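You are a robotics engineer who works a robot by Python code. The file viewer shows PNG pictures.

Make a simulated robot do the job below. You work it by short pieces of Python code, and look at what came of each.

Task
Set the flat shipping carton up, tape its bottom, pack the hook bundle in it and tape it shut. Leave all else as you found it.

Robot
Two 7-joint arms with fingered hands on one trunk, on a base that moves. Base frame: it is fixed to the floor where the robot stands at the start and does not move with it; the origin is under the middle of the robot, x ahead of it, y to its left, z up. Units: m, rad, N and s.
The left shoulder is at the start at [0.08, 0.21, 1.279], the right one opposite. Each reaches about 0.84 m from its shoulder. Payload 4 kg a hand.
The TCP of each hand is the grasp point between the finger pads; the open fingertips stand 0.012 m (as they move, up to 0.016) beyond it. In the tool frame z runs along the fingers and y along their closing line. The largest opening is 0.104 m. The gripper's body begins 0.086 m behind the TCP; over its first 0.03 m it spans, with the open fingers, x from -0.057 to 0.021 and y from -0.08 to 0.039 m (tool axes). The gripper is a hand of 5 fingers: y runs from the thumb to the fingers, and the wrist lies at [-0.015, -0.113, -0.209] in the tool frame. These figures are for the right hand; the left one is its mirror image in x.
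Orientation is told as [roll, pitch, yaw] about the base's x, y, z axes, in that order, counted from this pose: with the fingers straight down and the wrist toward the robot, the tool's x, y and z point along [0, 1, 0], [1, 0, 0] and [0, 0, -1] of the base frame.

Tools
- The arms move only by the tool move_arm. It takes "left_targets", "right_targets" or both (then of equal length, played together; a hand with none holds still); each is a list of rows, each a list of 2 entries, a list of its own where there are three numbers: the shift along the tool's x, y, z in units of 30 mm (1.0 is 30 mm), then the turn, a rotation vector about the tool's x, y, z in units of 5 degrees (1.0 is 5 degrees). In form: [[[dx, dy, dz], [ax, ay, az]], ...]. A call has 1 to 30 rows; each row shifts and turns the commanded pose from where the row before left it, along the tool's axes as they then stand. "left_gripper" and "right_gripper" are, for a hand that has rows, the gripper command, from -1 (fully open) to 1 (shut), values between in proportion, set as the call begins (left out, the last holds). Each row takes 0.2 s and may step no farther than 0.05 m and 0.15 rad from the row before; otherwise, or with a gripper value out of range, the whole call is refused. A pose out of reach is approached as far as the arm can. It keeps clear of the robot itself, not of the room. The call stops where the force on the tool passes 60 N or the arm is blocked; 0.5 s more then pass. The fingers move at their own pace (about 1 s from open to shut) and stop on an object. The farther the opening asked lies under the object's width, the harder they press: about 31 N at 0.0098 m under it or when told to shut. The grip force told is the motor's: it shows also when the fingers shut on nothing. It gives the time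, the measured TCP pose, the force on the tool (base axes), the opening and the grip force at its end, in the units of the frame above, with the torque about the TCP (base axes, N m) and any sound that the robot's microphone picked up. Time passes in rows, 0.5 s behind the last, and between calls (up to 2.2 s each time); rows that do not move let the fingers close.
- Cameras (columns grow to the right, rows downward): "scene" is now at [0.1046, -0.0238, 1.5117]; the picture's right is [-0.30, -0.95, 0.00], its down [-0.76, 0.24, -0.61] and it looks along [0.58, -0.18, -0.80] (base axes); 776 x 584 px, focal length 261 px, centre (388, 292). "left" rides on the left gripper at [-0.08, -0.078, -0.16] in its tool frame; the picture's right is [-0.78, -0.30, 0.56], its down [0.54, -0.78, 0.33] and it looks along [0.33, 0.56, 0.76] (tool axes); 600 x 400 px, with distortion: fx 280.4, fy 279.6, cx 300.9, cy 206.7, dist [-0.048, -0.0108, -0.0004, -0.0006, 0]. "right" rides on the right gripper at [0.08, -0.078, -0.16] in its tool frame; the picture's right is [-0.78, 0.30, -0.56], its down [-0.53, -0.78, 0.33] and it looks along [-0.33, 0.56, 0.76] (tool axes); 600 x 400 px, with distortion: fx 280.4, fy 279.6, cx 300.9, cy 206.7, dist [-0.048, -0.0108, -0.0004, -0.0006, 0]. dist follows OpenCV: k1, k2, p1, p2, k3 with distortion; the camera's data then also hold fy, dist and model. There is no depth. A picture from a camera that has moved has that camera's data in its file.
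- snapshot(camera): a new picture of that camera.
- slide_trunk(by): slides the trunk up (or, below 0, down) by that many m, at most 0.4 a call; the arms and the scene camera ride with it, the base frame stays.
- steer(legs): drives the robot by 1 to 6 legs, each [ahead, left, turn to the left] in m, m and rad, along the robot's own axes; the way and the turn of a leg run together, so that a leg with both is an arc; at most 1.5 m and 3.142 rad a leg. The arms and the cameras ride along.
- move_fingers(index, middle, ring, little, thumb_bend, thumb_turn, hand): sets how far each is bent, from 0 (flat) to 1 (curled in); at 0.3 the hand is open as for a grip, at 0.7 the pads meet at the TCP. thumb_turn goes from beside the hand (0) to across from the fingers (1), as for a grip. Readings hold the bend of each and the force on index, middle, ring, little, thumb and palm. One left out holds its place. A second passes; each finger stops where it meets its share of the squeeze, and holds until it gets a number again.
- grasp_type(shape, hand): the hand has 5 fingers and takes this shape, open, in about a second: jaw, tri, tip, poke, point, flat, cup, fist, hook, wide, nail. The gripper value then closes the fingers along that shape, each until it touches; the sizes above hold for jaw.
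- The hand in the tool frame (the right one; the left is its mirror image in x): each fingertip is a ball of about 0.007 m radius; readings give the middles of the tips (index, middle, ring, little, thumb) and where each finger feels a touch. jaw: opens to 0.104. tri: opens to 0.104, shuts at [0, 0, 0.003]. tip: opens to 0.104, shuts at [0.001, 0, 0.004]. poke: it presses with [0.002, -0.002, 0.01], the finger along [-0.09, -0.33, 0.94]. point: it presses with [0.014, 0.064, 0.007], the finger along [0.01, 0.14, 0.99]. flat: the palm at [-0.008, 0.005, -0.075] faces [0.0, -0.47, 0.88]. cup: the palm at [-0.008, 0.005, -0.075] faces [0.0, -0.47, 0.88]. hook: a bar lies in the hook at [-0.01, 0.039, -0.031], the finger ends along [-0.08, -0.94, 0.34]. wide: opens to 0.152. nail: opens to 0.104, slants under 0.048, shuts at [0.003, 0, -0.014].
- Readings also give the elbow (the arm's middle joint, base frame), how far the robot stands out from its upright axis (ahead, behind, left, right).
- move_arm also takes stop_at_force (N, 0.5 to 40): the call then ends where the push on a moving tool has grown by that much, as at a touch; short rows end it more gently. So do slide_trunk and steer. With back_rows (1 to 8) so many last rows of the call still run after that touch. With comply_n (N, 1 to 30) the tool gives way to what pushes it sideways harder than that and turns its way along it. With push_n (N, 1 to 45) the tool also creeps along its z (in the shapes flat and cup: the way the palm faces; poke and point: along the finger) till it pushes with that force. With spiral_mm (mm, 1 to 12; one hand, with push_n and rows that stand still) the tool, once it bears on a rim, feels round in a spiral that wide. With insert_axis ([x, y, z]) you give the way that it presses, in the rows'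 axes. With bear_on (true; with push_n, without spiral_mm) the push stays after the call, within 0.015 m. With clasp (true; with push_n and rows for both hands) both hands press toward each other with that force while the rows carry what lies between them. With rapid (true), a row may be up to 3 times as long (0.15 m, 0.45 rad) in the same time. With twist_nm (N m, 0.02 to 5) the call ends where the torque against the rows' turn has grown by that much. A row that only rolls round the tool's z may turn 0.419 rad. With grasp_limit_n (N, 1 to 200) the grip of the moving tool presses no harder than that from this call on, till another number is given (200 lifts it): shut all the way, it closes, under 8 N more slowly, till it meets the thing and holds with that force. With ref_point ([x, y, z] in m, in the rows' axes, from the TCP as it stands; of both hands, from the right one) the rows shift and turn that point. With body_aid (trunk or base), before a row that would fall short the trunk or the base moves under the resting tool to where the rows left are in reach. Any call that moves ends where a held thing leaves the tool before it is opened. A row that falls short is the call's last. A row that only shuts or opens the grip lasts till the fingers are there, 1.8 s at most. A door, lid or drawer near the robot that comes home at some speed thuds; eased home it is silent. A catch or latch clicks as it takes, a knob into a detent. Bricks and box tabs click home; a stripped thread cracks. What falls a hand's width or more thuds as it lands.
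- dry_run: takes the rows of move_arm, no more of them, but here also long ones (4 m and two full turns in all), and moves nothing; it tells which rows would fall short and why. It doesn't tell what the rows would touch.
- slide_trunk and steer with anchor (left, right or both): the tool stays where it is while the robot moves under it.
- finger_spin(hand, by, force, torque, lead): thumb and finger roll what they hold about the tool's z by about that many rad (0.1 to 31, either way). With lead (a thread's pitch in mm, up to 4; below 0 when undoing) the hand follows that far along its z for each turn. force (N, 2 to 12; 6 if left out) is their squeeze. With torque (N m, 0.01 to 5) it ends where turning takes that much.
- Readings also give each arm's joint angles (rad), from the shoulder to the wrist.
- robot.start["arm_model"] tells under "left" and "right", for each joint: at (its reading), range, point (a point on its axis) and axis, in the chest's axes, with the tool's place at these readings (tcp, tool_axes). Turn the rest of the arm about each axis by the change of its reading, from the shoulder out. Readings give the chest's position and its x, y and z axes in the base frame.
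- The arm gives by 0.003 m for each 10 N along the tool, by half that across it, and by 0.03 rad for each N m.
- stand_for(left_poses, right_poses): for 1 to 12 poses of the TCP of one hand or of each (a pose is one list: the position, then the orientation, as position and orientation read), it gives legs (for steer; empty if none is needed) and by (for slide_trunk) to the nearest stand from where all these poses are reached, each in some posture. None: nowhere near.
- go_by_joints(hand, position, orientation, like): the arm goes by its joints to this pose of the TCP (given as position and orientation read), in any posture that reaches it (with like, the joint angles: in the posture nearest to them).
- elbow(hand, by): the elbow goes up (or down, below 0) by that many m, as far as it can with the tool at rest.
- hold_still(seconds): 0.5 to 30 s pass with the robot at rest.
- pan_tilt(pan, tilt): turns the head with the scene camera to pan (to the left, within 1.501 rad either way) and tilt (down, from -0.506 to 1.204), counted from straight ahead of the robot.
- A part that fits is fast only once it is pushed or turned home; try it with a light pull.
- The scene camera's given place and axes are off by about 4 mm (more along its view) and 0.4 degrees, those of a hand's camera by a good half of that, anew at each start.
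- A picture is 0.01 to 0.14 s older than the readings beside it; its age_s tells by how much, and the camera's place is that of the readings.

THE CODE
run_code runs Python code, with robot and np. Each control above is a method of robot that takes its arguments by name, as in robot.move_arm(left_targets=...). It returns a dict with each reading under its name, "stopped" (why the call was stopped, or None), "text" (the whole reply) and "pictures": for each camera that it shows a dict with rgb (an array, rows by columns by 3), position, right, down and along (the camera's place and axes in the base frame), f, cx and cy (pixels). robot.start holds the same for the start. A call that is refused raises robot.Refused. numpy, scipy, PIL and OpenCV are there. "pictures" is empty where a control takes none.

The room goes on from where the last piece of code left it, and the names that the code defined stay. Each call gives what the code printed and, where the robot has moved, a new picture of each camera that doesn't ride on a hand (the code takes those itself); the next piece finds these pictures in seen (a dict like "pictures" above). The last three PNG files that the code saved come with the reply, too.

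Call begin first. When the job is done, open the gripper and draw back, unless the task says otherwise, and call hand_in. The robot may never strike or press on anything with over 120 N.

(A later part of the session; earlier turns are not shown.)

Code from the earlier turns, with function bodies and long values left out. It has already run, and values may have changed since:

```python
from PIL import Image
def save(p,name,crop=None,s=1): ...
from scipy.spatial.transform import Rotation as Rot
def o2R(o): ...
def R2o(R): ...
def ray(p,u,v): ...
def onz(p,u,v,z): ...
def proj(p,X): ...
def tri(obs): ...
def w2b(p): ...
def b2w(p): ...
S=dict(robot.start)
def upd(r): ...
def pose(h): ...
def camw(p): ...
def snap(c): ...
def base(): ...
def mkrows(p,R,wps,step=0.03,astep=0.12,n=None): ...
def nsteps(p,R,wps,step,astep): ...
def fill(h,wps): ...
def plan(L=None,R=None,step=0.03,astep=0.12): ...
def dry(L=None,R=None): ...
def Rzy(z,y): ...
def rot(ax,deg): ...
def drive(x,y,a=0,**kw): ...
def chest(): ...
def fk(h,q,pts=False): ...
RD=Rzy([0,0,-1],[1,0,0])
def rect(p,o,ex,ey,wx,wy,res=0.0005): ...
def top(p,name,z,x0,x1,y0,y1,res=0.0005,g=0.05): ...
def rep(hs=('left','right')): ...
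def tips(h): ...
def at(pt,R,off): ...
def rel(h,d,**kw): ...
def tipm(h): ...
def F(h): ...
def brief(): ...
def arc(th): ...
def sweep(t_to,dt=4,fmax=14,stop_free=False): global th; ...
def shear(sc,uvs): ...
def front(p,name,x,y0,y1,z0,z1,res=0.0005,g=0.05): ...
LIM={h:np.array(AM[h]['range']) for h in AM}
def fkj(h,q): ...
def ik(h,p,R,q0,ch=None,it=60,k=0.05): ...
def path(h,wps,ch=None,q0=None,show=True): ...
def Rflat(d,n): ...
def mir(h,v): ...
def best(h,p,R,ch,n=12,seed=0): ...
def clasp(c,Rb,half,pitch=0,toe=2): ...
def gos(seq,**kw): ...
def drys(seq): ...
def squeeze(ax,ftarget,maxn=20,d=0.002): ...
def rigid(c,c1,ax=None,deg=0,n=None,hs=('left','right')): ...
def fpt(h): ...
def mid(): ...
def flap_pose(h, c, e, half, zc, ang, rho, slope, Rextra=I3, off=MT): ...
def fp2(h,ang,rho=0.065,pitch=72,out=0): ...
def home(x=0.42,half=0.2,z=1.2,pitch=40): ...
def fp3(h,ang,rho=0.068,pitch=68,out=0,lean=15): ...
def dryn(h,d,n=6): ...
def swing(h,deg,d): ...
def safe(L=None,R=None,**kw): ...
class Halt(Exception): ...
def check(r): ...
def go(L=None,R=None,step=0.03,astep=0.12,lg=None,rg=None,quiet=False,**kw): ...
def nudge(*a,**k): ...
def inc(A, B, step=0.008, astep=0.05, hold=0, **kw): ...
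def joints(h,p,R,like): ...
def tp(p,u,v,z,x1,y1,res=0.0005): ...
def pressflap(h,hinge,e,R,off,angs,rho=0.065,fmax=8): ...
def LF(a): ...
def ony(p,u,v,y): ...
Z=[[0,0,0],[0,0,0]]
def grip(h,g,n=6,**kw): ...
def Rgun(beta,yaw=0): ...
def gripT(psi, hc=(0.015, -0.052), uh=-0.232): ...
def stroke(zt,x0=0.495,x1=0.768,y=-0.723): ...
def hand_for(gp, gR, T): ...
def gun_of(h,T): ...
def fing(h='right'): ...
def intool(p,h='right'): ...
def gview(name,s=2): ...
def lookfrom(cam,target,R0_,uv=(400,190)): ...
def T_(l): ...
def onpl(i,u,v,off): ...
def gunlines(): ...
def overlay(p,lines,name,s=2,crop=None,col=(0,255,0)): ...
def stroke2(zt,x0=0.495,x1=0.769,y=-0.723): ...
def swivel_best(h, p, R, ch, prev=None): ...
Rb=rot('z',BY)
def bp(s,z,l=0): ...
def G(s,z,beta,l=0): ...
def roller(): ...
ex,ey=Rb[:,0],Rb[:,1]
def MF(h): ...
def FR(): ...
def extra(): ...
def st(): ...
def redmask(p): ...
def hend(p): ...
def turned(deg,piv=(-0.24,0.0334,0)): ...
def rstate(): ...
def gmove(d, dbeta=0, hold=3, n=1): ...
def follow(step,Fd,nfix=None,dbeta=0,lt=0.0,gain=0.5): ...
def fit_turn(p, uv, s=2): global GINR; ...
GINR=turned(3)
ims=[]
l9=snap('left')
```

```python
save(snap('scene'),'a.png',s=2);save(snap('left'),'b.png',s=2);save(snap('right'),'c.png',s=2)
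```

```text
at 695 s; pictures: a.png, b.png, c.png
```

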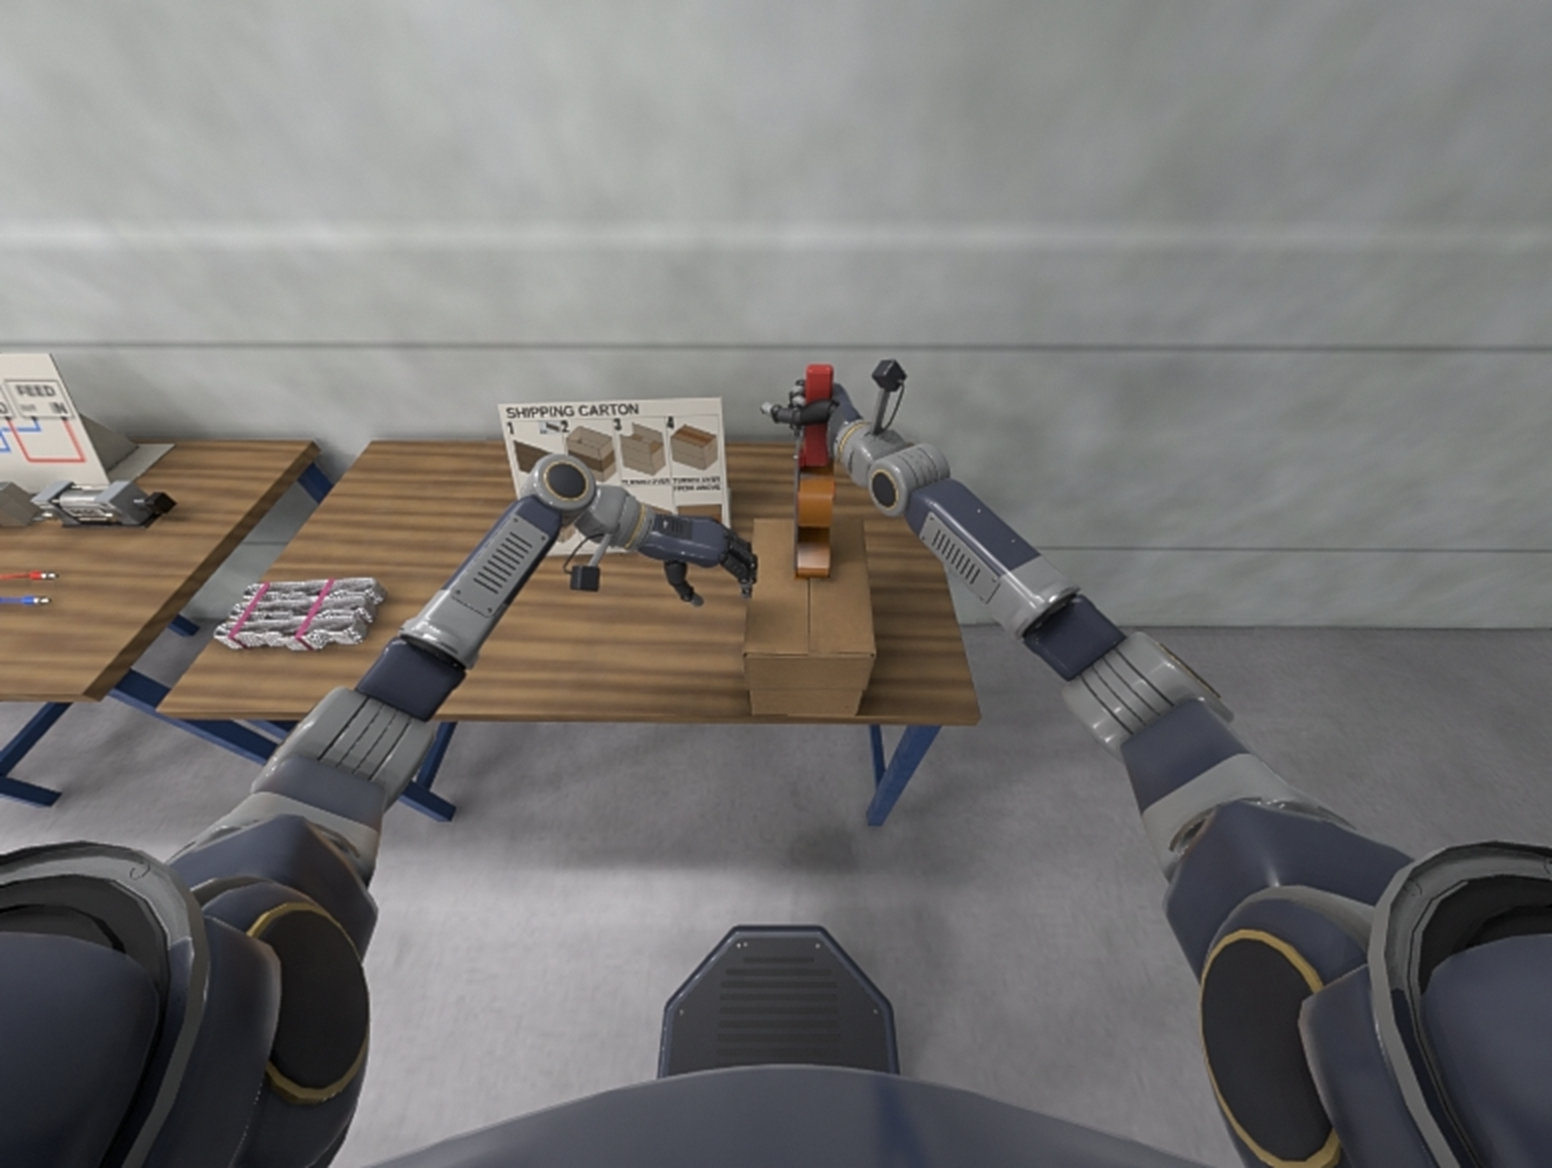

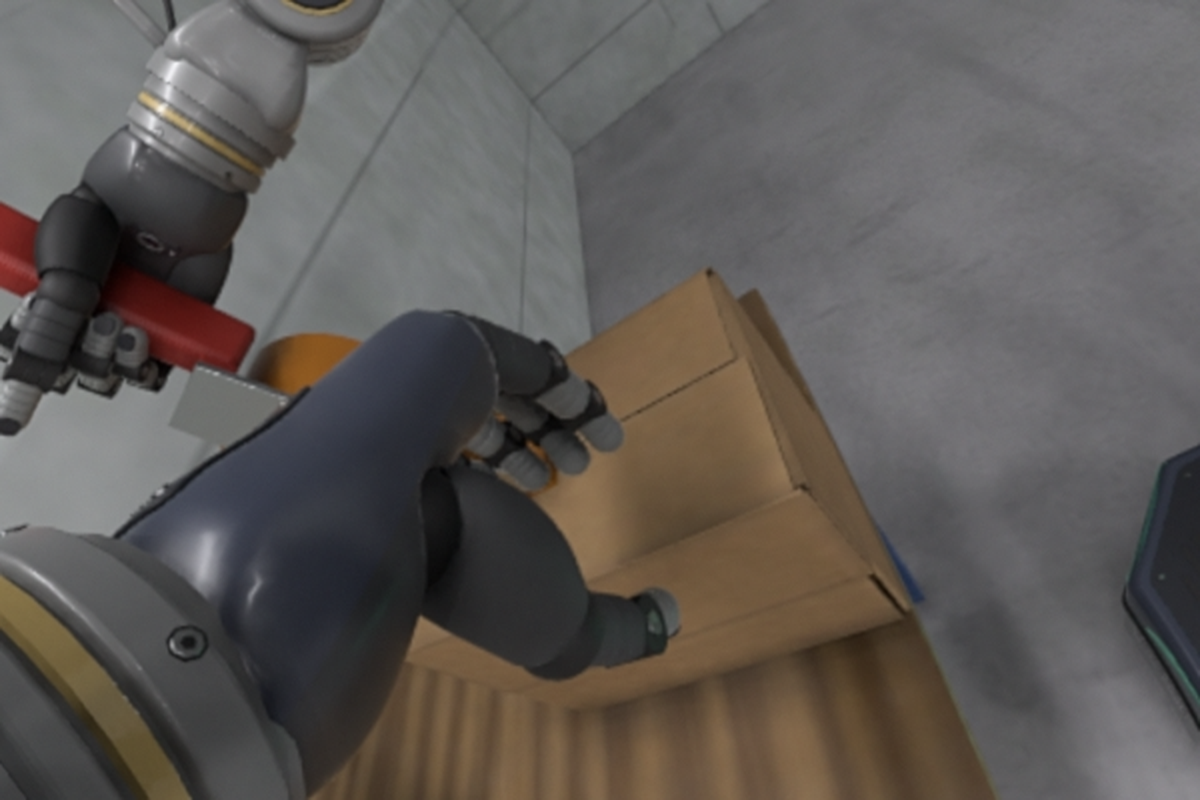

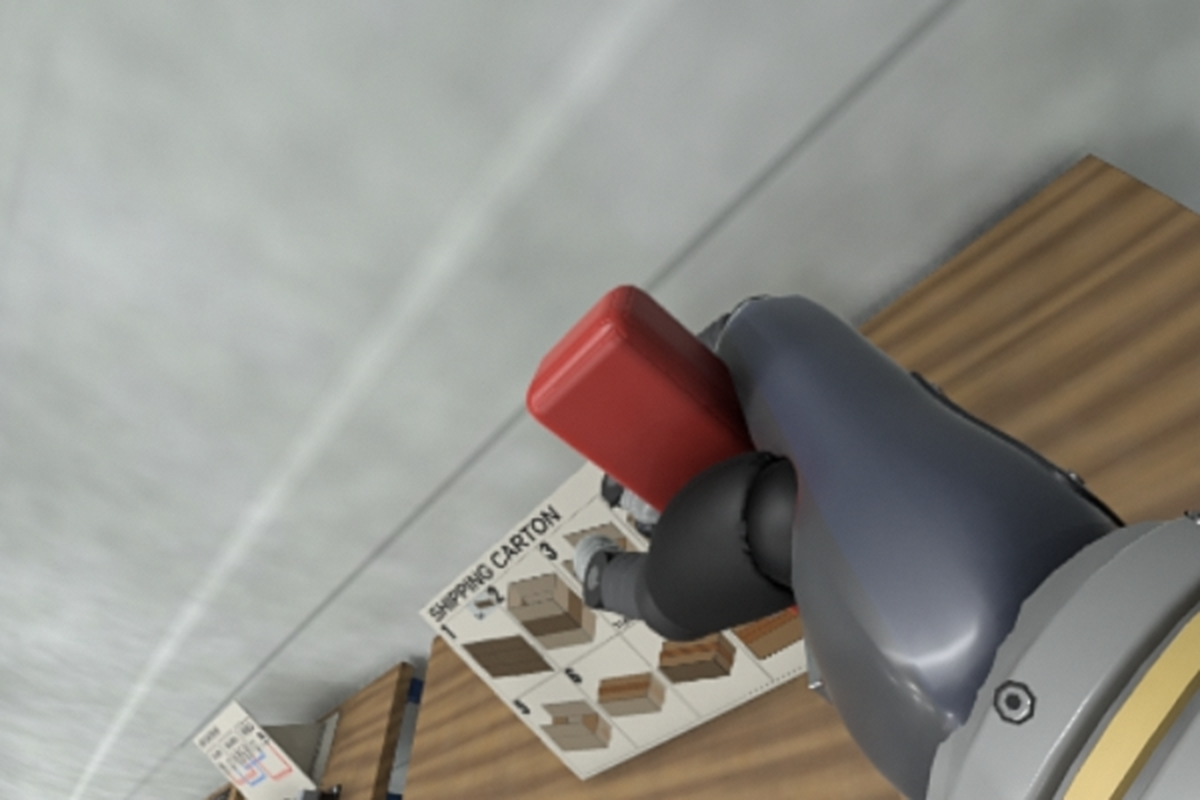

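```python
print(chest(),base(),LIM['right'].round(2))
rep()
def stroke(l=0.002):
    W=[]
    for s,b in((0.0136,10),(-0.02,2),(-0.05,-7),(-0.08,-17),(-0.11,-30),(-0.137,-42)): W.append(G(s,1.0655,b,l)['right'])
    W.append(G(-0.149,1.0545,-55,l)['right'])
    for z,b in((1.03,-58),(1.0,-56),(0.975,-52),(0.975,-42),(0.975,-30)): W.append(G(-0.149,z,b,l)['right'])
    return W
c0=chest()[0]
for dx,dy,dz in((0,0,0),(-0.1,0,0),(-0.1,0,-0.08),(-0.15,0,-0.1),(-0.1,0.06,-0.08)):
    print('---',dx,dy,dz)
    o=path('right',stroke(),ch=[c0[0]+dx,c0[1]+dy,c0[2]+dz,0.8],show=False)
    for i in(0,3,5,6,9,11): print(i,o[i][0].round(2),'%.3f %.2f'%o[i][1:])
```

```text
(array([ 0.0133, -0.6788,  1.4529]), array([[ 1.    , -0.0095,  0.0035],
       [ 0.0095,  1.    ,  0.0003],
       [-0.0035, -0.0003,  1.    ]])) [ 0.0094 -0.6785  0.014 ] [[-1.87  1.87]
 [-1.15  2.16]
 [-2.57  2.57]
 [ 0.03  2.57]
 [-2.86  2.86]
 [-2.01  2.01]
 [-3.    3.  ]]
left p [ 0.5442 -0.5949  1.1285] y [ 0.09 -0.96  0.25] z [-0.   -0.25 -0.97] F [ 0.8 -1.1 -0.8] T [-0.01 -0.03 -0.01] w 0.0521 g 0.0 ff [0.1, 0.1, 0.0, 0.0, 0.1, 0.0] q [ 0.58  0.91 -1.06  1.14  1.61 -1.32 -1.22] elb [ 0.27 -0.32  1.26]
right p [ 0.7517 -0.6634  1.2905] y [ 0.92 -0.37 -0.1 ] z [ 0.36  0.93 -0.09] F [ 0.9  0.1 -0.7] T [0.13 0.19 0.01] w 0.0357 g 56.4 ff [9.3, 9.5, 10.0, 12.7, 21.1, 50.4] q [ 0.33  0.98 -1.07  1.04  0.86 -0.19  1.56] elb [ 0.32 -0.98  1.28]
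  | left_mean force: [0.28, 0.0, -0.21]
  | right_mean force: [0.37, -0.32, -0.17]
  | right_touch: [[0.004, -0.0097, -0.0504], [-0.0081, -0.0149, -0.0511], [-0.0239, -0.0187, -0.0516], [-0.0334, -0.018, -0.0519], [-0.004, -0.0216, -0.0552]]
--- 0 0 0
0 [ 0.33  0.95 -1.03  1.02  1.04 -0.18  1.37] 0.000 0.99
3 [ 0.97  0.38 -1.51  1.73  0.71  0.11  1.03] 0.000 0.84
5 [ 1.12  0.76 -2.4   1.76  1.    1.11  0.5 ] 0.000 0.16
6 [ 1.11  0.68 -2.54  1.56  0.76  1.4   0.45] 0.000 0.03
9 [ 1.12  0.52 -2.51  1.26  0.69  1.49  0.61] 0.000 0.06
11 [ 1.12  0.67 -2.39  1.58  1.05  1.05  0.67] 0.000 0.18
--- -0.1 0 0
0 [-0.08  1.32 -1.66  0.05  0.37  0.43  2.83] 0.007 0.02
3 [ 0.55  0.65 -1.18  1.36  0.69  0.22  1.27] 0.000 1.21
5 [ 1.17  0.34 -1.8   1.52  0.21  0.75  1.21] 0.000 0.70
6 [ 1.17  0.41 -2.02  1.35  0.31  1.16  0.96] 0.000 0.55
9 [ 1.1   0.1  -1.56  1.04 -0.18  1.32  1.26] 0.000 0.68
11 [ 1.03  0.17 -1.5   1.33 -0.09  0.71  1.51] 0.000 0.84
--- -0.1 0 -0.08
0 [-0.03  1.29 -0.44  0.35  1.59 -0.4   0.44] 0.000 0.31
3 [ 0.39  0.63 -0.83  1.51  1.03 -0.09  0.84] 0.000 1.06
5 [ 1.06  0.49 -1.73  1.75  0.55  0.54  0.99] 0.000 0.81
6 [ 1.17  0.53 -2.02  1.64  0.48  0.94  0.86] 0.000 0.54
9 [ 1.16  0.44 -2.02  1.4   0.39  1.09  0.95] 0.000 0.55
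11 [ 1.05  0.41 -1.7   1.6   0.46  0.49  1.16] 0.000 0.81
--- -0.15 0 -0.1
0 [-0.23  1.44 -1.87  0.05  0.23  0.63  2.98] 0.312 0.02
3 [ 0.38  0.87 -0.95  1.31  0.86  0.01  1.19] 0.000 1.26
5 [ 0.78  0.52 -1.37  1.63  0.44  0.47  1.16] 0.000 0.93
6 [ 0.96  0.33 -1.52  1.55  0.06  0.82  1.24] 0.000 0.90
9 [ 0.72  0.15 -1.12  1.33 -0.24  1.01  1.42] 0.000 1.00
11 [ 0.64  0.36 -1.12  1.48  0.    0.41  1.57] 0.000 1.08
--- -0.1 0.06 -0.08
0 [ 0.18  1.54 -2.08  0.4   0.7   0.37  2.9 ] 0.000 0.10
3 [ 0.75  0.83 -1.25  1.54  0.93  0.06  1.23] 0.000 1.03
5 [ 1.28  0.62 -1.85  1.79  0.52  0.61  1.16] 0.000 0.59
6 [ 1.31  0.7  -2.12  1.67  0.54  1.04  0.94] 0.000 0.44
9 [ 1.3   0.58 -2.13  1.43  0.44  1.17  1.02] 0.000 0.43
11 [ 1.23  0.61 -1.88  1.63  0.59  0.59  1.21] 0.000 0.63
at 695 s; pictures: none, as the robot has not moved
```

```python
def gfix(frac=1.0,d=(0,0,0)):
    p,R=pose('right');c,gR=gun_of('right',GINR);w=gR[:,2];ax=np.cross(w,-ey);Gm=Rot.from_rotvec(ax*frac).as_matrix()
    r=upd(robot.move_arm(right_targets=mkrows(p,R,[(c+Rb@np.array(d,float)+Gm@(p-c),Gm@R)],n=[2])+[Z]*3));check(r);st()
gfix(1.0)
for i in range(3): follow(0,10,nfix=(0,0,1),lt=0.003,gain=0.8)
for i in range(4): follow(0.008,10,nfix=(0,0,1),dbeta=-2,lt=0.003)
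rep('right')
```

```text
s 0.0118 l -0.0016 z 1.0648 beta 10.0 wtilt -0.1 wyaw -0.3 FR [0.1 0.3 4.5] FL [-0.4  0.  -0.2] 
s 0.0120 l -0.0021 z 1.0656 beta 10.2 wtilt 0.2 wyaw -0.1 FR [1.  0.3 7.3] FL [ 0.1 -0.   0.2] 
s 0.0118 l -0.0022 z 1.0656 beta 10.3 wtilt 0.2 wyaw -0.3 FR [0.6 0.5 7.8] FL [ 0.7 -0.2 -0. ] 
s 0.0113 l -0.0016 z 1.0642 beta 10.3 wtilt 0.2 wyaw -0.1 FR [1.  0.2 8.3] FL [-0.2  0.  -0.1] 
s 0.0007 l -0.0023 z 1.0637 beta 8.9 wtilt 0.3 wyaw 0.1 FR [ 0.1 -0.5  7.8] FL [-0.1  0.1 -0.1] ['heard: rip']
s -0.0047 l -0.0023 z 1.0651 beta 6.5 wtilt 0.5 wyaw -0.0 FR [ 1.  -0.1 10. ] FL [ 0.  -0.1  0.1] 
s -0.0134 l -0.0024 z 1.0647 beta 4.4 wtilt 0.5 wyaw -0.3 FR [ 0.5 -0.2 10. ] FL [-0.  -0.2 -0.2] 
s -0.0223 l -0.0011 z 1.0644 beta 2.4 wtilt 0.5 wyaw -0.4 FR [ 0.3 -0.  10.7] FL [-0.3 -0.3  0.4] ['heard: rip']
right p [ 0.6855 -0.6654  1.3029] y [ 0.93 -0.37  0.01] z [ 0.37  0.93 -0.02] F [ 0.7 -0.   7.1] T [-0.4   0.75  0.02] w 0.0355 g 56.8 ff [10.0, 9.4, 10.1, 12.0, 19.8, 52.7] q [ 0.4   0.7  -0.93  1.34  0.64 -0.21  1.46] elb [ 0.26 -0.98  1.22]
  | left_mean force: [-0.37, -0.19, 0.37]
  | right_mean force: [0.18, 0.04, 6.62]
  | right_touch: [[0.0044, -0.0095, -0.0507], [-0.008, -0.0153, -0.0506], [-0.0241, -0.0191, -0.0521], [-0.0315, -0.0188, -0.0518], [-0.0038, -0.0218, -0.0549]]
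  | heard: rip
at 703 s; pictures: scene
```

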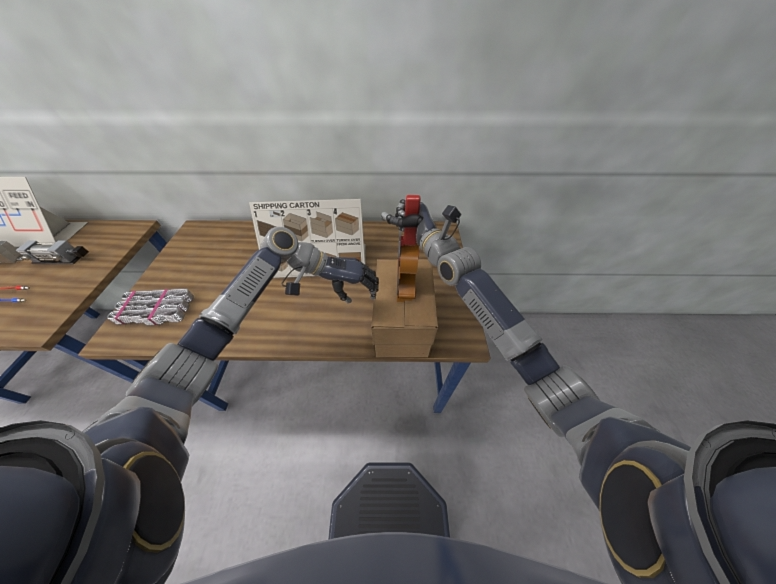

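```python
p,R=pose('left');go(L=[(p+[0.07,0.04,0.0],R)],quiet=True)
for i in range(7): follow(0.008,10,nfix=(0,0,1),dbeta=-2.3,lt=0.003)
rep('right')
save(snap('scene'),'a.png',crop=(300,170,520,390),s=5);save(snap('left'),'b.png',s=2)
```

```text
s -0.0293 l -0.0025 z 1.0641 beta 0.1 wtilt 0.7 wyaw -0.2 FR [ 0.7 -0.2 12.1] FL [ 0.  -0.2  0. ] 
s -0.0375 l -0.0013 z 1.0656 beta -2.5 wtilt 0.6 wyaw -0.3 FR [ 0.6 -0.5 12.6] FL [-0.2 -0.3 -0.2] 
s -0.0415 l -0.0010 z 1.0662 beta -5.3 wtilt 0.7 wyaw -0.4 FR [ 1.  -0.2 11.9] FL [ 0.   0.1 -0.2] 
s -0.0494 l -0.0011 z 1.0662 beta -7.6 wtilt 0.8 wyaw -0.2 FR [ 0.6 -0.2 13.2] FL [0.5 0.1 0.4] ['heard: rip']
s -0.0575 l 0.0026 z 1.0661 beta -10.1 wtilt 0.7 wyaw -0.2 FR [ 0.8 -0.2 11.7] FL [-0.1  0.   0.1] 
s -0.0653 l 0.0019 z 1.0647 beta -12.5 wtilt 0.6 wyaw -0.3 FR [ 0.3 -0.6 12.1] FL [ 0.2  0.1 -0. ] 
s -0.0746 l 0.0019 z 1.0665 beta -14.9 wtilt 0.6 wyaw -0.4 FR [ 0.8 -0.1 12. ] FL [ 0.3 -0.1  0.3] ['heard: rip']
right p [ 0.5588 -0.6584  1.3162] y [ 0.88 -0.37  0.29] z [0.36 0.93 0.08] F [ 0.7 -0.7  7.3] T [-0.55 -0.11  0.08] w 0.036 g 54.8 ff [9.6, 9.3, 9.8, 12.5, 21.0, 46.4] q [ 0.81  0.36 -1.31  1.7   0.5   0.03  1.23] elb [ 0.15 -0.97  1.17]
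  | left_mean force: [0.29, -0.2, 0.34]
  | right_mean force: [0.67, -0.19, 7.89]
  | right_touch: [[0.0037, -0.0096, -0.0513], [-0.0083, -0.0153, -0.0511], [-0.0251, -0.0191, -0.0517], [-0.0317, -0.0182, -0.0523], [-0.0025, -0.0231, -0.0561]]
  | heard: rip
at 712 s; pictures: scene, a.png, b.png
```

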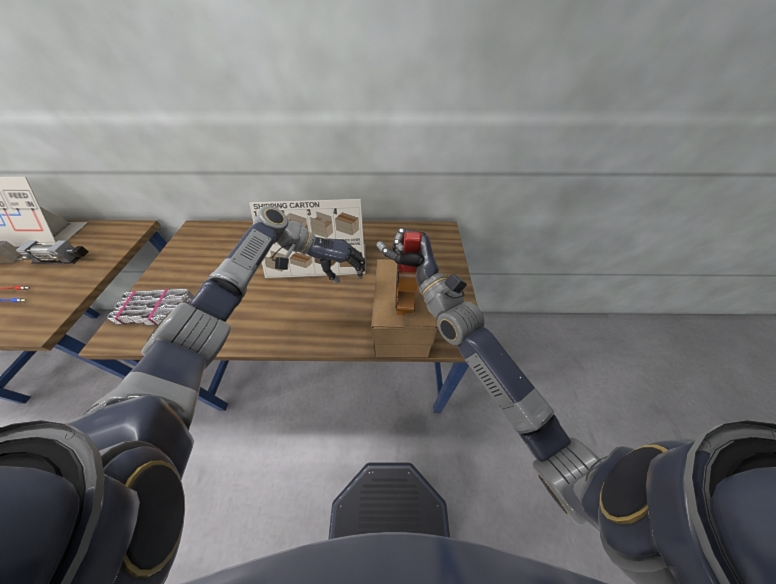

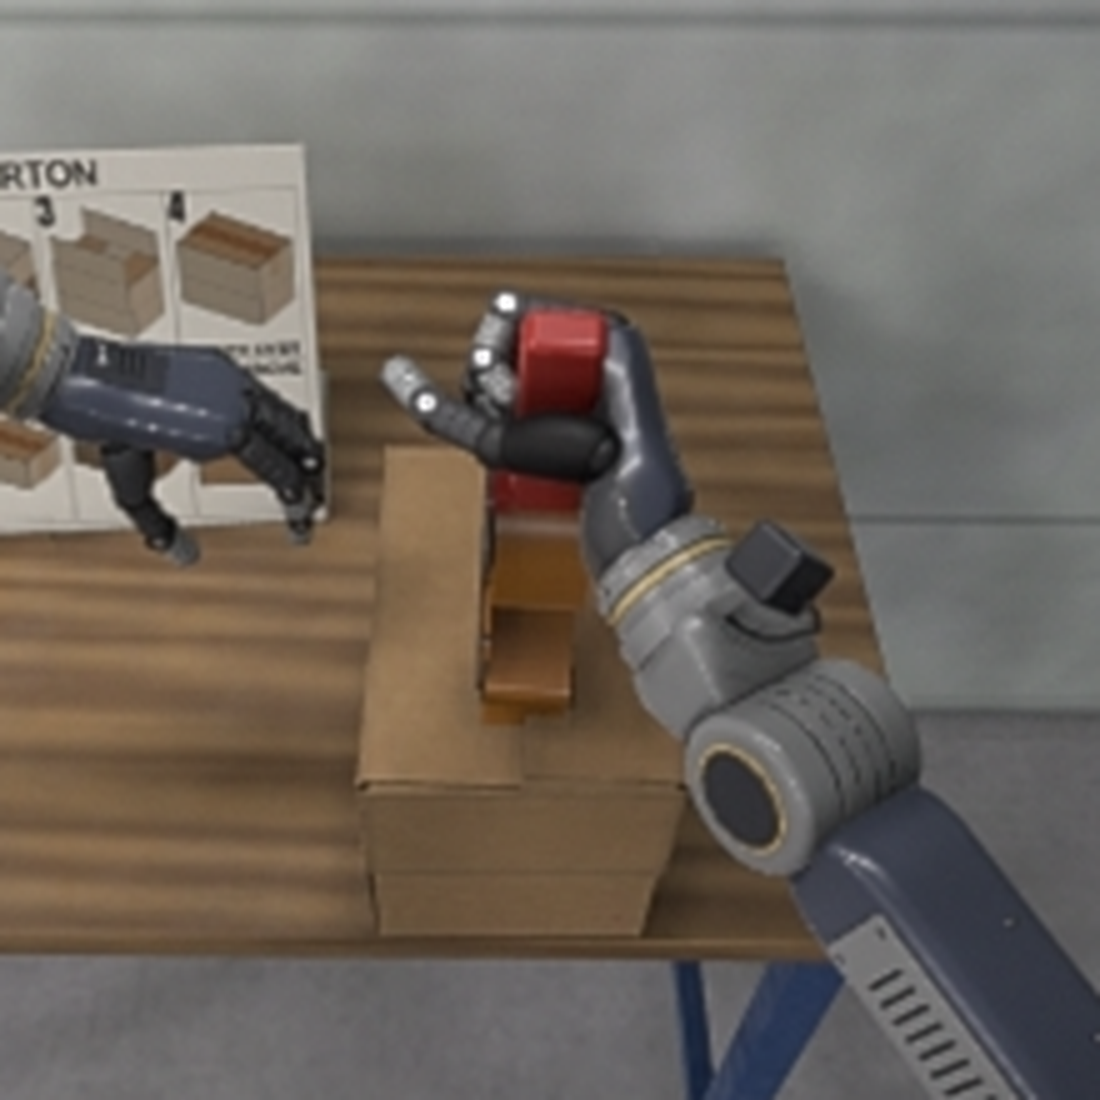

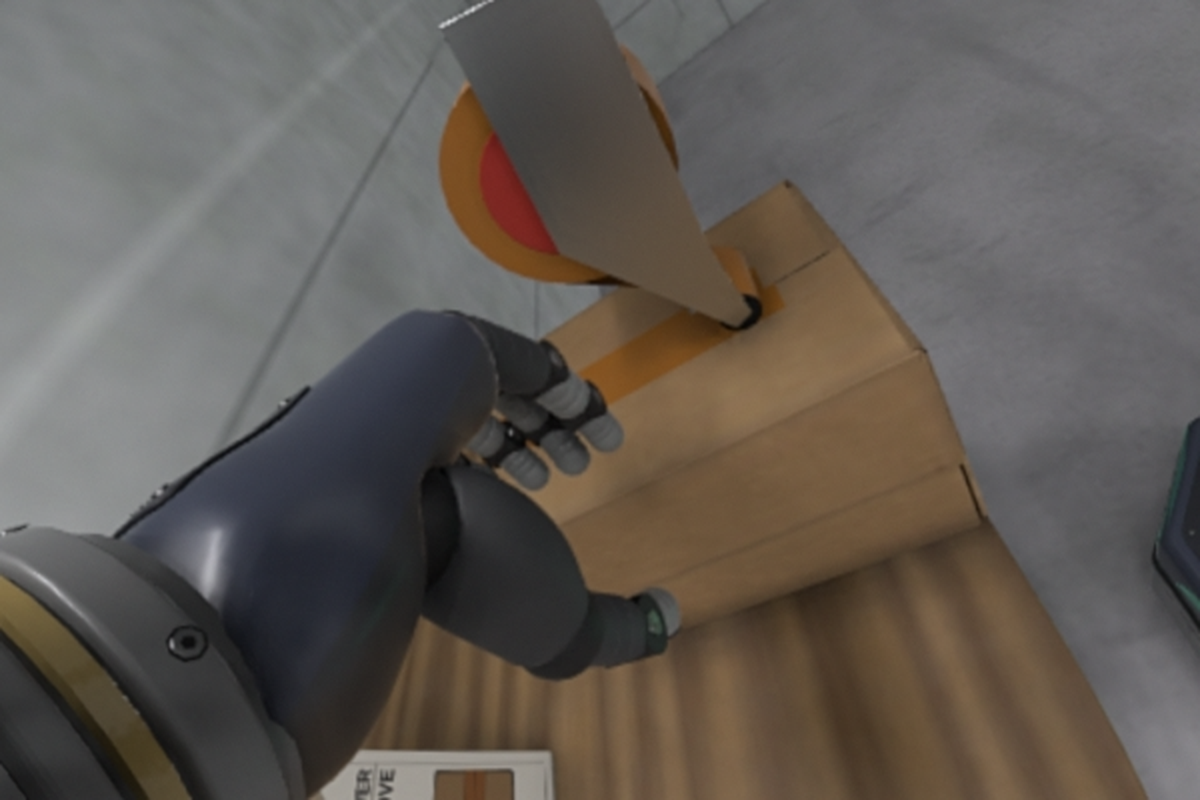

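```python
def stroke2(l=0.002):
    W=[]
    for s,b in((-0.075,-15),(-0.11,-30),(-0.137,-42)): W.append(G(s,1.0655,b,l)['right'])
    W.append(G(-0.149,1.0545,-55,l)['right'])
    for z,b in((1.03,-58),(1.0,-56),(0.975,-52),(0.975,-42),(0.975,-30)): W.append(G(-0.149,z,b,l)['right'])
    return W
for dx,dy,dz in((-0.1,0,-0.08),(-0.13,0,-0.08),(-0.15,0,-0.1),(-0.13,-0.03,-0.1)):
    print('---',dx,dy,dz)
    ch=[c0[0]+dx,c0[1]+dy,c0[2]+dz,0.8]
    o=path('right',stroke2(),ch=ch,show=False)
    for i in(0,2,3,6,8): print(i,o[i][0].round(2),'%.3f %.2f'%o[i][1:])
    for Rl in (rot('x',-30)@rot('z',-50)@RD, rot('x',-15)@rot('z',-50)@RD,rot('x',-15)@rot('z',-85)@RD):
        path('left',[(bp(-0.02,1.066,0.068),Rl)],ch=ch)
```

```text
--- -0.1 0 -0.08
0 [ 0.41  0.7  -0.88  1.47  0.7  -0.09  1.24] 0.000 1.10
2 [ 1.09  0.38 -1.67  1.75  0.29  0.49  1.18] 0.000 0.77
3 [ 1.19  0.51 -2.02  1.64  0.44  0.93  0.88] 0.000 0.55
6 [ 1.16  0.44 -2.02  1.4   0.39  1.09  0.95] 0.000 0.55
8 [ 1.05  0.41 -1.7   1.6   0.46  0.49  1.16] 0.000 0.81
l q [ 0.04  1.15 -0.46  0.26  1.54 -1.04 -1.13] err 0.000 margin 0.22 j4 elb [ 0.25 -0.44  1.24] wr [ 0.55 -0.47  1.2 ]
l q [ 0.05  1.19 -0.75  0.4   1.43 -0.98 -0.87] err 0.000 margin 0.37 j4 elb [ 0.26 -0.43  1.25] wr [ 0.55 -0.51  1.24]
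l q [-0.18  1.53 -0.63  0.05  1.62 -1.36 -1.88] err 0.300 margin 0.02 j4 elb [ 0.28 -0.5   1.35] wr [ 0.58 -0.58  1.36]
--- -0.13 0 -0.08
0 [ 0.39  0.81 -0.95  1.33  0.76 -0.    1.28] 0.000 1.23
2 [ 0.89  0.42 -1.46  1.66  0.27  0.5   1.24] 0.000 0.91
3 [ 1.15  0.3  -1.73  1.55  0.05  0.88  1.21] 0.000 0.71
6 [ 1.02  0.08 -1.38  1.31 -0.29  1.07  1.42] 0.000 0.85
8 [ 0.75  0.27 -1.2   1.5  -0.1   0.46  1.61] 0.000 1.07
l q [-0.03  1.33 -0.37  0.05  1.58 -1.04 -1.32] err 0.099 margin 0.02 j4 elb [ 0.24 -0.46  1.28] wr [ 0.54 -0.48  1.24]
l q [-0.09  1.36 -0.6   0.05  1.45 -0.97 -1.11] err 0.047 margin 0.02 j4 elb [ 0.25 -0.48  1.29] wr [ 0.54 -0.52  1.26]
l q [-0.24  1.62 -0.66  0.05  1.67 -1.38 -2.01] err 0.436 margin 0.02 j4 elb [ 0.25 -0.52  1.37] wr [ 0.54 -0.61  1.41]
--- -0.15 0 -0.1
0 [ 0.36  0.91 -0.94  1.26  0.81 -0.01  1.3 ] 0.000 1.22
2 [ 0.77  0.5  -1.35  1.63  0.39  0.46  1.2 ] 0.000 0.93
3 [ 0.96  0.31 -1.49  1.55  0.02  0.82  1.27] 0.000 0.91
6 [ 0.71  0.14 -1.1   1.33 -0.24  1.01  1.42] 0.000 1.00
8 [ 0.64  0.35 -1.11  1.48 -0.    0.41  1.58] 0.000 1.08
l q [-0.09  1.5  -0.36  0.05  1.65 -1.06 -1.46] err 0.294 margin 0.02 j4 elb [ 0.24 -0.48  1.31] wr [ 0.53 -0.52  1.33]
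l q [-0.18  1.53 -0.58  0.05  1.54 -0.98 -1.28] err 0.260 margin 0.02 j4 elb [ 0.23 -0.51  1.32] wr [ 0.53 -0.57  1.34]
l q [-0.27  1.68 -0.68  0.05  1.69 -1.41 -2.04] err 0.494 margin 0.02 j4 elb [ 0.23 -0.53  1.37] wr [ 0.51 -0.63  1.43]
--- -0.13 -0.03 -0.1
0 [ 0.21  0.78 -0.72  1.33  0.66 -0.1   1.25] 0.000 1.24
2 [ 0.67  0.39 -1.27  1.67  0.31  0.42  1.15] 0.000 0.89
3 [ 0.93  0.19 -1.47  1.58 -0.09  0.79  1.26] 0.000 0.94
6 [ 0.62  0.08 -1.06  1.36 -0.25  0.98  1.35] 0.000 1.03
8 [ 0.52  0.27 -1.04  1.53  0.    0.38  1.48] 0.000 1.04
l q [ 0.03  1.34 -0.38  0.05  1.55 -1.1  -1.29] err 0.072 margin 0.02 j4 elb [ 0.25 -0.48  1.27] wr [ 0.54 -0.48  1.23]
l q [-0.05  1.41 -0.6   0.05  1.47 -1.03 -1.15] err 0.071 margin 0.02 j4 elb [ 0.25 -0.5   1.29] wr [ 0.55 -0.53  1.27]
l q [-0.2   1.64 -0.68  0.05  1.66 -1.43 -2.  ] err 0.424 margin 0.02 j4 elb [ 0.26 -0.54  1.36] wr [ 0.54 -0.62  1.41]
at 712 s; pictures: none, as the robot has not moved
```

```python
RLH=rot('x',-30)@rot('z',-40)@RD
ch=[c0[0]-0.11,c0[1]-0.02,c0[2]-0.1,0.8]
path('left',[(bp(-0.02,1.066,0.068),RLH),(bp(-0.04,1.066,0.068),RLH)],ch=ch)
safe(L=[(bp(0.02,1.22,0.2),RLH)],lg=1.0)
st()
r=upd(robot.slide_trunk(by=-0.1,anchor='right'));print(r['stopped']);st()
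b=base();drive(b[0]-0.11,b[1]-0.02,b[2],anchor='right');st();rep();print(chest()[0])
```

```text
l q [ 0.13  1.13 -0.59  0.43  1.51 -0.97 -0.82] err 0.000 margin 0.40 j4 elb [ 0.24 -0.44  1.21] wr [ 0.54 -0.48  1.2 ]
l q [ 0.17  1.02 -0.54  0.63  1.38 -1.   -0.71] err 0.000 margin 0.60 j4 elb [ 0.22 -0.43  1.18] wr [ 0.52 -0.48  1.2 ]
left p [ 0.655  -0.5244  1.2184] y [ 0.77 -0.56  0.32] z [-0.   -0.5  -0.86] F [-0.2 -0.1 -0.4] T [ 0.03 -0.    0.04] w 0.0 g 30.5 ff [0.1, 0.0, 0.0, 0.0, 0.0, 0.0] q [ 0.62  1.06 -0.92  0.97  1.66 -1.11 -0.6 ] elb [ 0.29 -0.3   1.3 ]
  | right_touch: [[0.0039, -0.0099, -0.051], [-0.0075, -0.0145, -0.0512], [-0.0253, -0.0194, -0.0519], [-0.0318, -0.0175, -0.0523], [-0.0031, -0.0221, -0.0563]]
s -0.0743 l 0.0015 z 1.0664 beta -15.0 wtilt 0.7 wyaw -0.5 FR [ 0.4 -1.  12.6] FL [-0.2 -0.1 -0.4] 
None
s -0.0743 l 0.0015 z 1.0665 beta -15.0 wtilt 0.7 wyaw -0.4 FR [ 0.7 -0.3 11.6] FL [ 0.1 -0.3  0.2] 
base [-0.1003 -0.6989  0.006 ] None
s -0.0738 l 0.0015 z 1.0655 beta -14.8 wtilt 0.6 wyaw -0.4 FR [-0.2 -0.2  9.6] FL [-0.3  0.2 -0.2] 
left p [ 0.5466 -0.5444  1.12  ] y [ 0.77 -0.56  0.32] z [-0.   -0.5  -0.86] F [-0.3  0.2 -0.2] T [-0.02 -0.01 -0.03] w 0.0 g 30.7 ff [0.1, 0.0, 0.0, 0.0, 0.0, 0.0] q [ 0.62  1.07 -0.93  0.97  1.66 -1.11 -0.6 ] elb [ 0.18 -0.32  1.2 ]
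right p [ 0.5599 -0.659   1.3152] y [ 0.88 -0.37  0.29] z [0.36 0.93 0.08] F [-0.3 -0.1  5.5] T [-0.52  0.15  0.02] w 0.0354 g 54.5 ff [10.0, 9.4, 9.7, 12.1, 20.5, 47.6] q [ 0.26  0.74 -0.76  1.43  0.44 -0.15  1.46] elb [ 0.16 -0.97  1.12]
  | right_touch: [[0.0037, -0.0103, -0.0511], [-0.0079, -0.015, -0.0509], [-0.0244, -0.019, -0.0518], [-0.0318, -0.0183, -0.0521], [-0.0036, -0.0214, -0.0559]]
[-0.0962 -0.6974  1.3525]
at 720 s; pictures: scene
```

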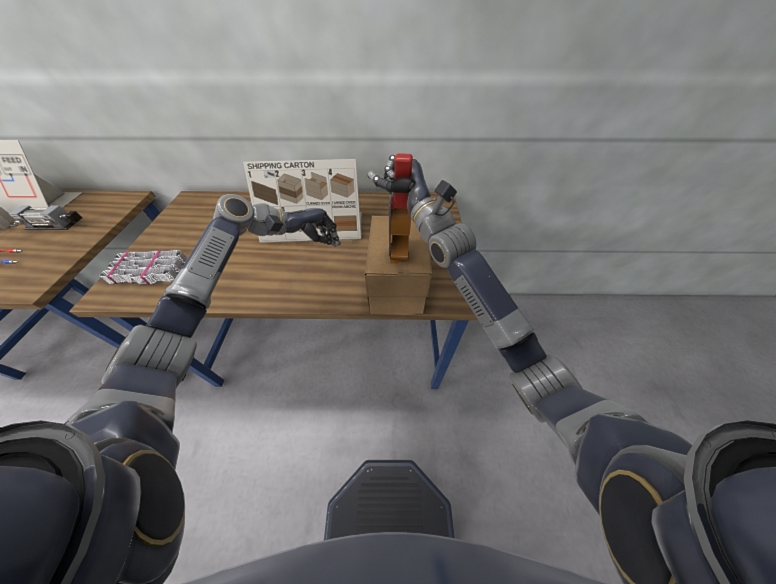

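```python
for i in range(5): follow(0.007,10,nfix=(0,0,1),dbeta=-3,lt=0.003)
safe(L=[(bp(-0.025,1.10,0.062),RLH)])
r=go(L=[(bp(-0.025,1.06,0.062),RLH)],step=0.004,stop_at_force=5)
st()
save(snap('scene'),'a.png',crop=(280,130,500,350),s=5);save(snap('left'),'b.png',s=2)
```

```text
s -0.0799 l 0.0009 z 1.0667 beta -17.6 wtilt 1.0 wyaw -0.4 FR [-0.  -0.3  3.1] FL [-0.2  0.5 -0.3] 
s -0.0851 l 0.0001 z 1.0658 beta -21.2 wtilt 1.2 wyaw -0.6 FR [0.4 0.1 5.8] FL [ 0.4 -0.2 -0.2] 
s -0.0915 l 0.0028 z 1.0649 beta -24.2 wtilt 1.1 wyaw -0.7 FR [ 0.5 -0.   8.3] FL [-0.  -0.1  0. ] 
s -0.0987 l 0.0022 z 1.0660 beta -27.5 wtilt 1.1 wyaw -0.7 FR [ 0.4 -0.3  7.8] FL [ 0.2 -0.2 -0. ] ['heard: rip']
s -0.1045 l 0.0028 z 1.0633 beta -30.4 wtilt 1.1 wyaw -0.8 FR [ 0.3 -0.1  7.5] FL [ 0.1  0.  -0.2] 
left p [ 0.6084 -0.6629  1.1014] y [ 0.77 -0.55  0.32] z [-0.   -0.5  -0.86] F [-0.  -0.3 -0.3] T [-0.    0.04  0.03] w 0.0 g 30.9 ff [0.1, 0.0, 0.0, 0.0, 0.0, 0.0] q [ 0.23  1.17 -0.89  0.6   1.69 -0.92 -0.66] elb [ 0.24 -0.41  1.22]
  | right_touch: [[0.0038, -0.0106, -0.0501], [-0.0079, -0.0155, -0.0506], [-0.025, -0.0187, -0.0523], [-0.0331, -0.0182, -0.0524], [-0.0031, -0.0203, -0.0571]]
left p [ 0.6101 -0.6606  1.0727] y [ 0.77 -0.56  0.32] z [ 0.   -0.5  -0.87] F [ 0.4 -0.2  0.6] T [0.02 0.01 0.01] w 0.0 g 30.5 ff [0.0, 0.0, 1.2, 0.0, 0.1, 0.0] q [ 0.2   1.14 -0.85  0.53  1.7  -0.91 -0.75] elb [ 0.24 -0.42  1.22]
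STOPPED stopped in row 11 (left hand): the force on the tool changed by as much as was asked; the commanded pose now lies on the row's line, as far along as the tool got
  | left_touch: [-, -, [0.033, 0.0025, 0.0077], -, -]
  | right_touch: [[0.0047, -0.0102, -0.0509], [-0.0083, -0.0154, -0.0513], [-0.0253, -0.0192, -0.0522], [-0.0332, -0.0179, -0.051], [-0.0038, -0.0213, -0.0558]]
  | stopped in row 11 (left hand): the force on the tool changed by as much as was asked; the commanded pose now lies on the row's line, as far along as the tool got
s -0.1032 l -0.0001 z 1.0644 beta -30.7 wtilt 1.7 wyaw -0.7 FR [ 0.9 -0.1  3.5] FL [ 0.4 -0.2  0.6] ["stopped in row 11 (left hand): the force on the tool changed by as much as was asked; the commanded pose now lies on the row's line, as far along as the tool got"]
at 730 s; pictures: scene, a.png, b.png
```

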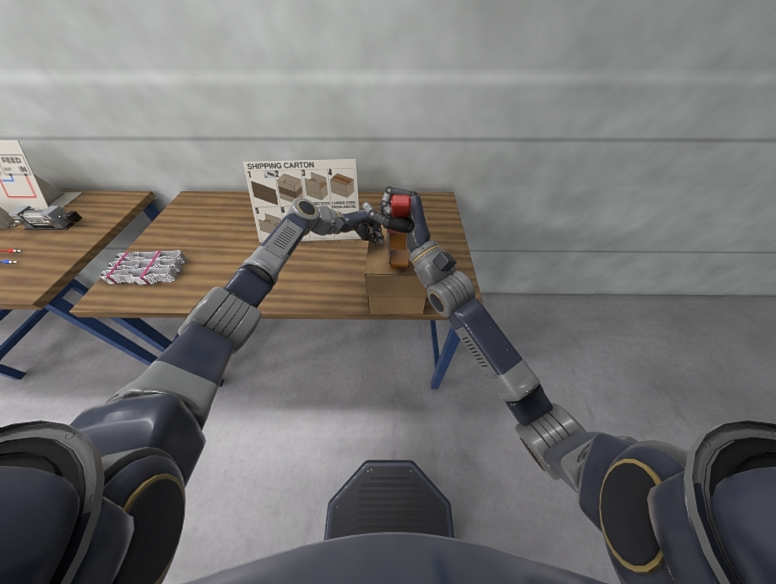

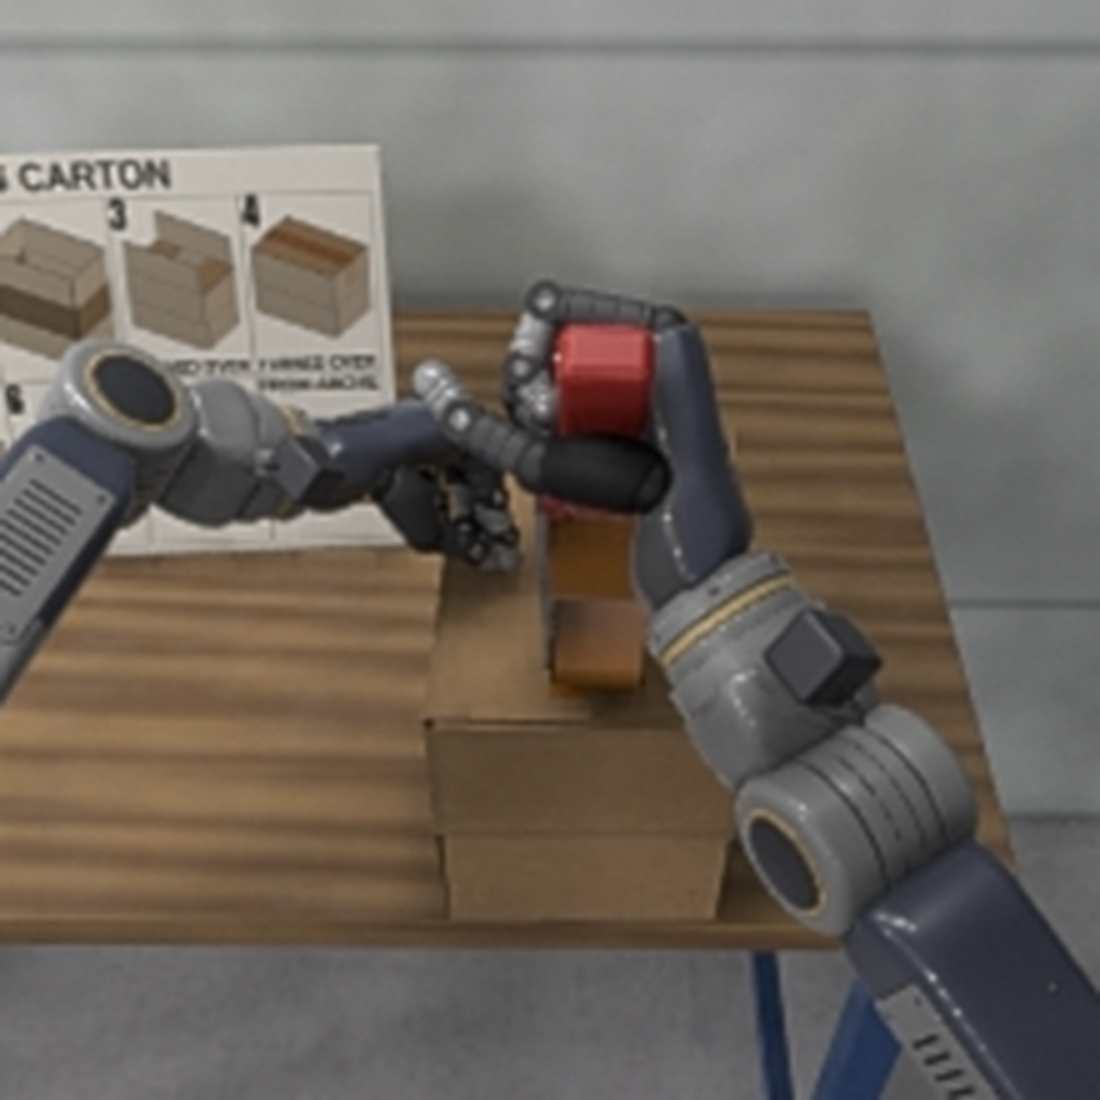

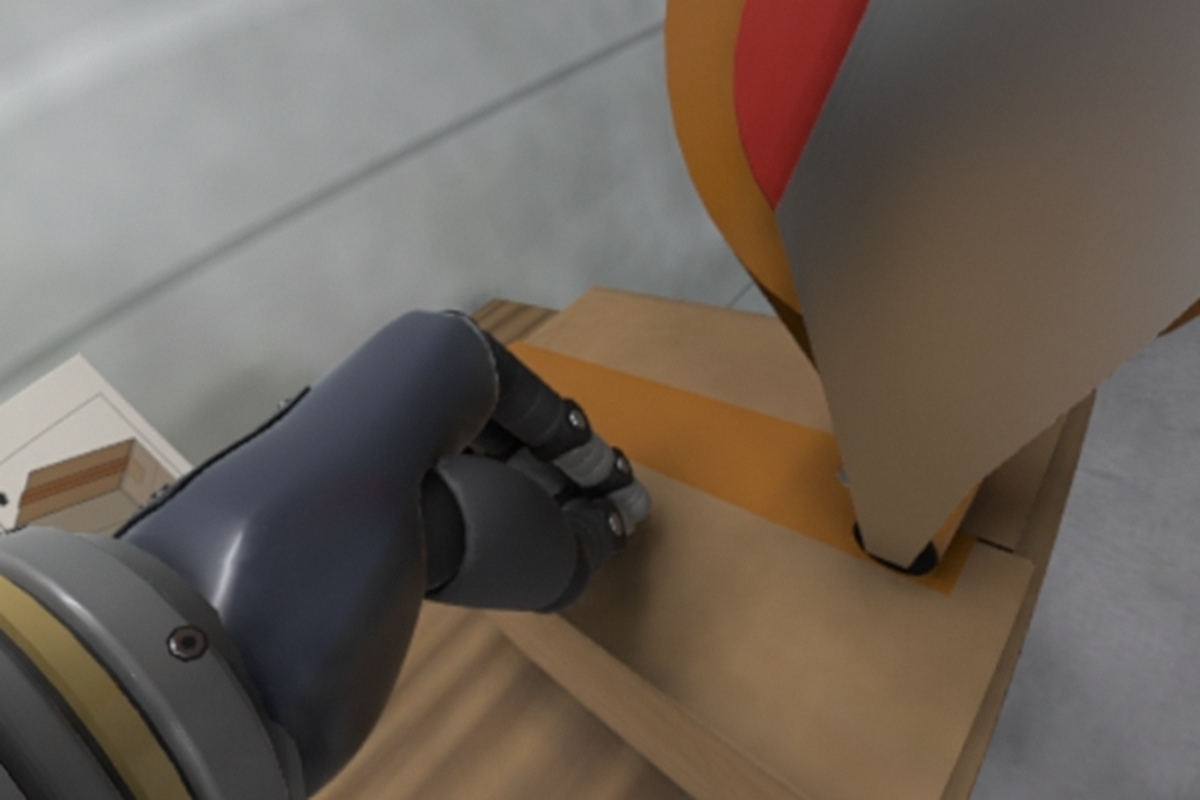

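```python
def lpress(Ft,maxn=12,d=0.0015):
    for i in range(maxn):
        f=MF('left')[2]
        if f>Ft: break
        nudge(dl=[0,0,-d],hold=3)
    print('left',pose('left')[0],MF('left').round(1),S['left_finger forces'])
lpress(16)
gfix(0.7)
for i in range(3): follow(0,10,nfix=(0,0,1),lt=0.003,gain=0.8)
for i in range(4): follow(0.006,10,nfix=(0,0,1),dbeta=-2.5,lt=0.003)
save(snap('left'),'b.png',s=2)
```

```text
left [ 0.6101 -0.661   1.0697] [ 0.6 -0.1 17.4] [0.0, 0.1, 17.1, 0.1, 0.0, 0.0]
s -0.1047 l 0.0008 z 1.0653 beta -30.5 wtilt 0.5 wyaw -0.0 FR [-0.2 -0.2  3.5] FL [ 0.9 -0.3 17.2] 
s -0.1068 l -0.0011 z 1.0657 beta -30.8 wtilt 0.7 wyaw -0.2 FR [-0.5  0.4  6.9] FL [ 0.7 -0.2 16.3] 
s -0.1033 l 0.0001 z 1.0643 beta -31.1 wtilt 0.8 wyaw -0.2 FR [-0.8  0.1  8.7] FL [ 0.6 -0.4 16.2] 
s -0.1043 l 0.0007 z 1.0640 beta -31.2 wtilt 0.9 wyaw -0.2 FR [-0.7 -0.   8.4] FL [ 0.9 -0.  16.2] 
s -0.1093 l -0.0001 z 1.0642 beta -33.8 wtilt 1.1 wyaw -0.5 FR [ 0.6 -0.5  6.9] FL [ 0.5  0.  16.6] 
s -0.1147 l -0.0001 z 1.0626 beta -36.5 wtilt 0.9 wyaw -0.4 FR [-0.  -0.4  7.9] FL [ 1.2 -0.  16.7] 
s -0.1191 l 0.0005 z 1.0626 beta -39.4 wtilt 0.9 wyaw -0.6 FR [ 0.3 -0.4  7.3] FL [ 1.3  0.  16.5] 
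s -0.1251 l 0.0027 z 1.0603 beta -42.1 wtilt 1.0 wyaw -0.3 FR [ 0.3 -0.2  7.6] FL [ 0.7  0.1 16.3] ['heard: rip']
at 746 s; pictures: scene, b.png
```

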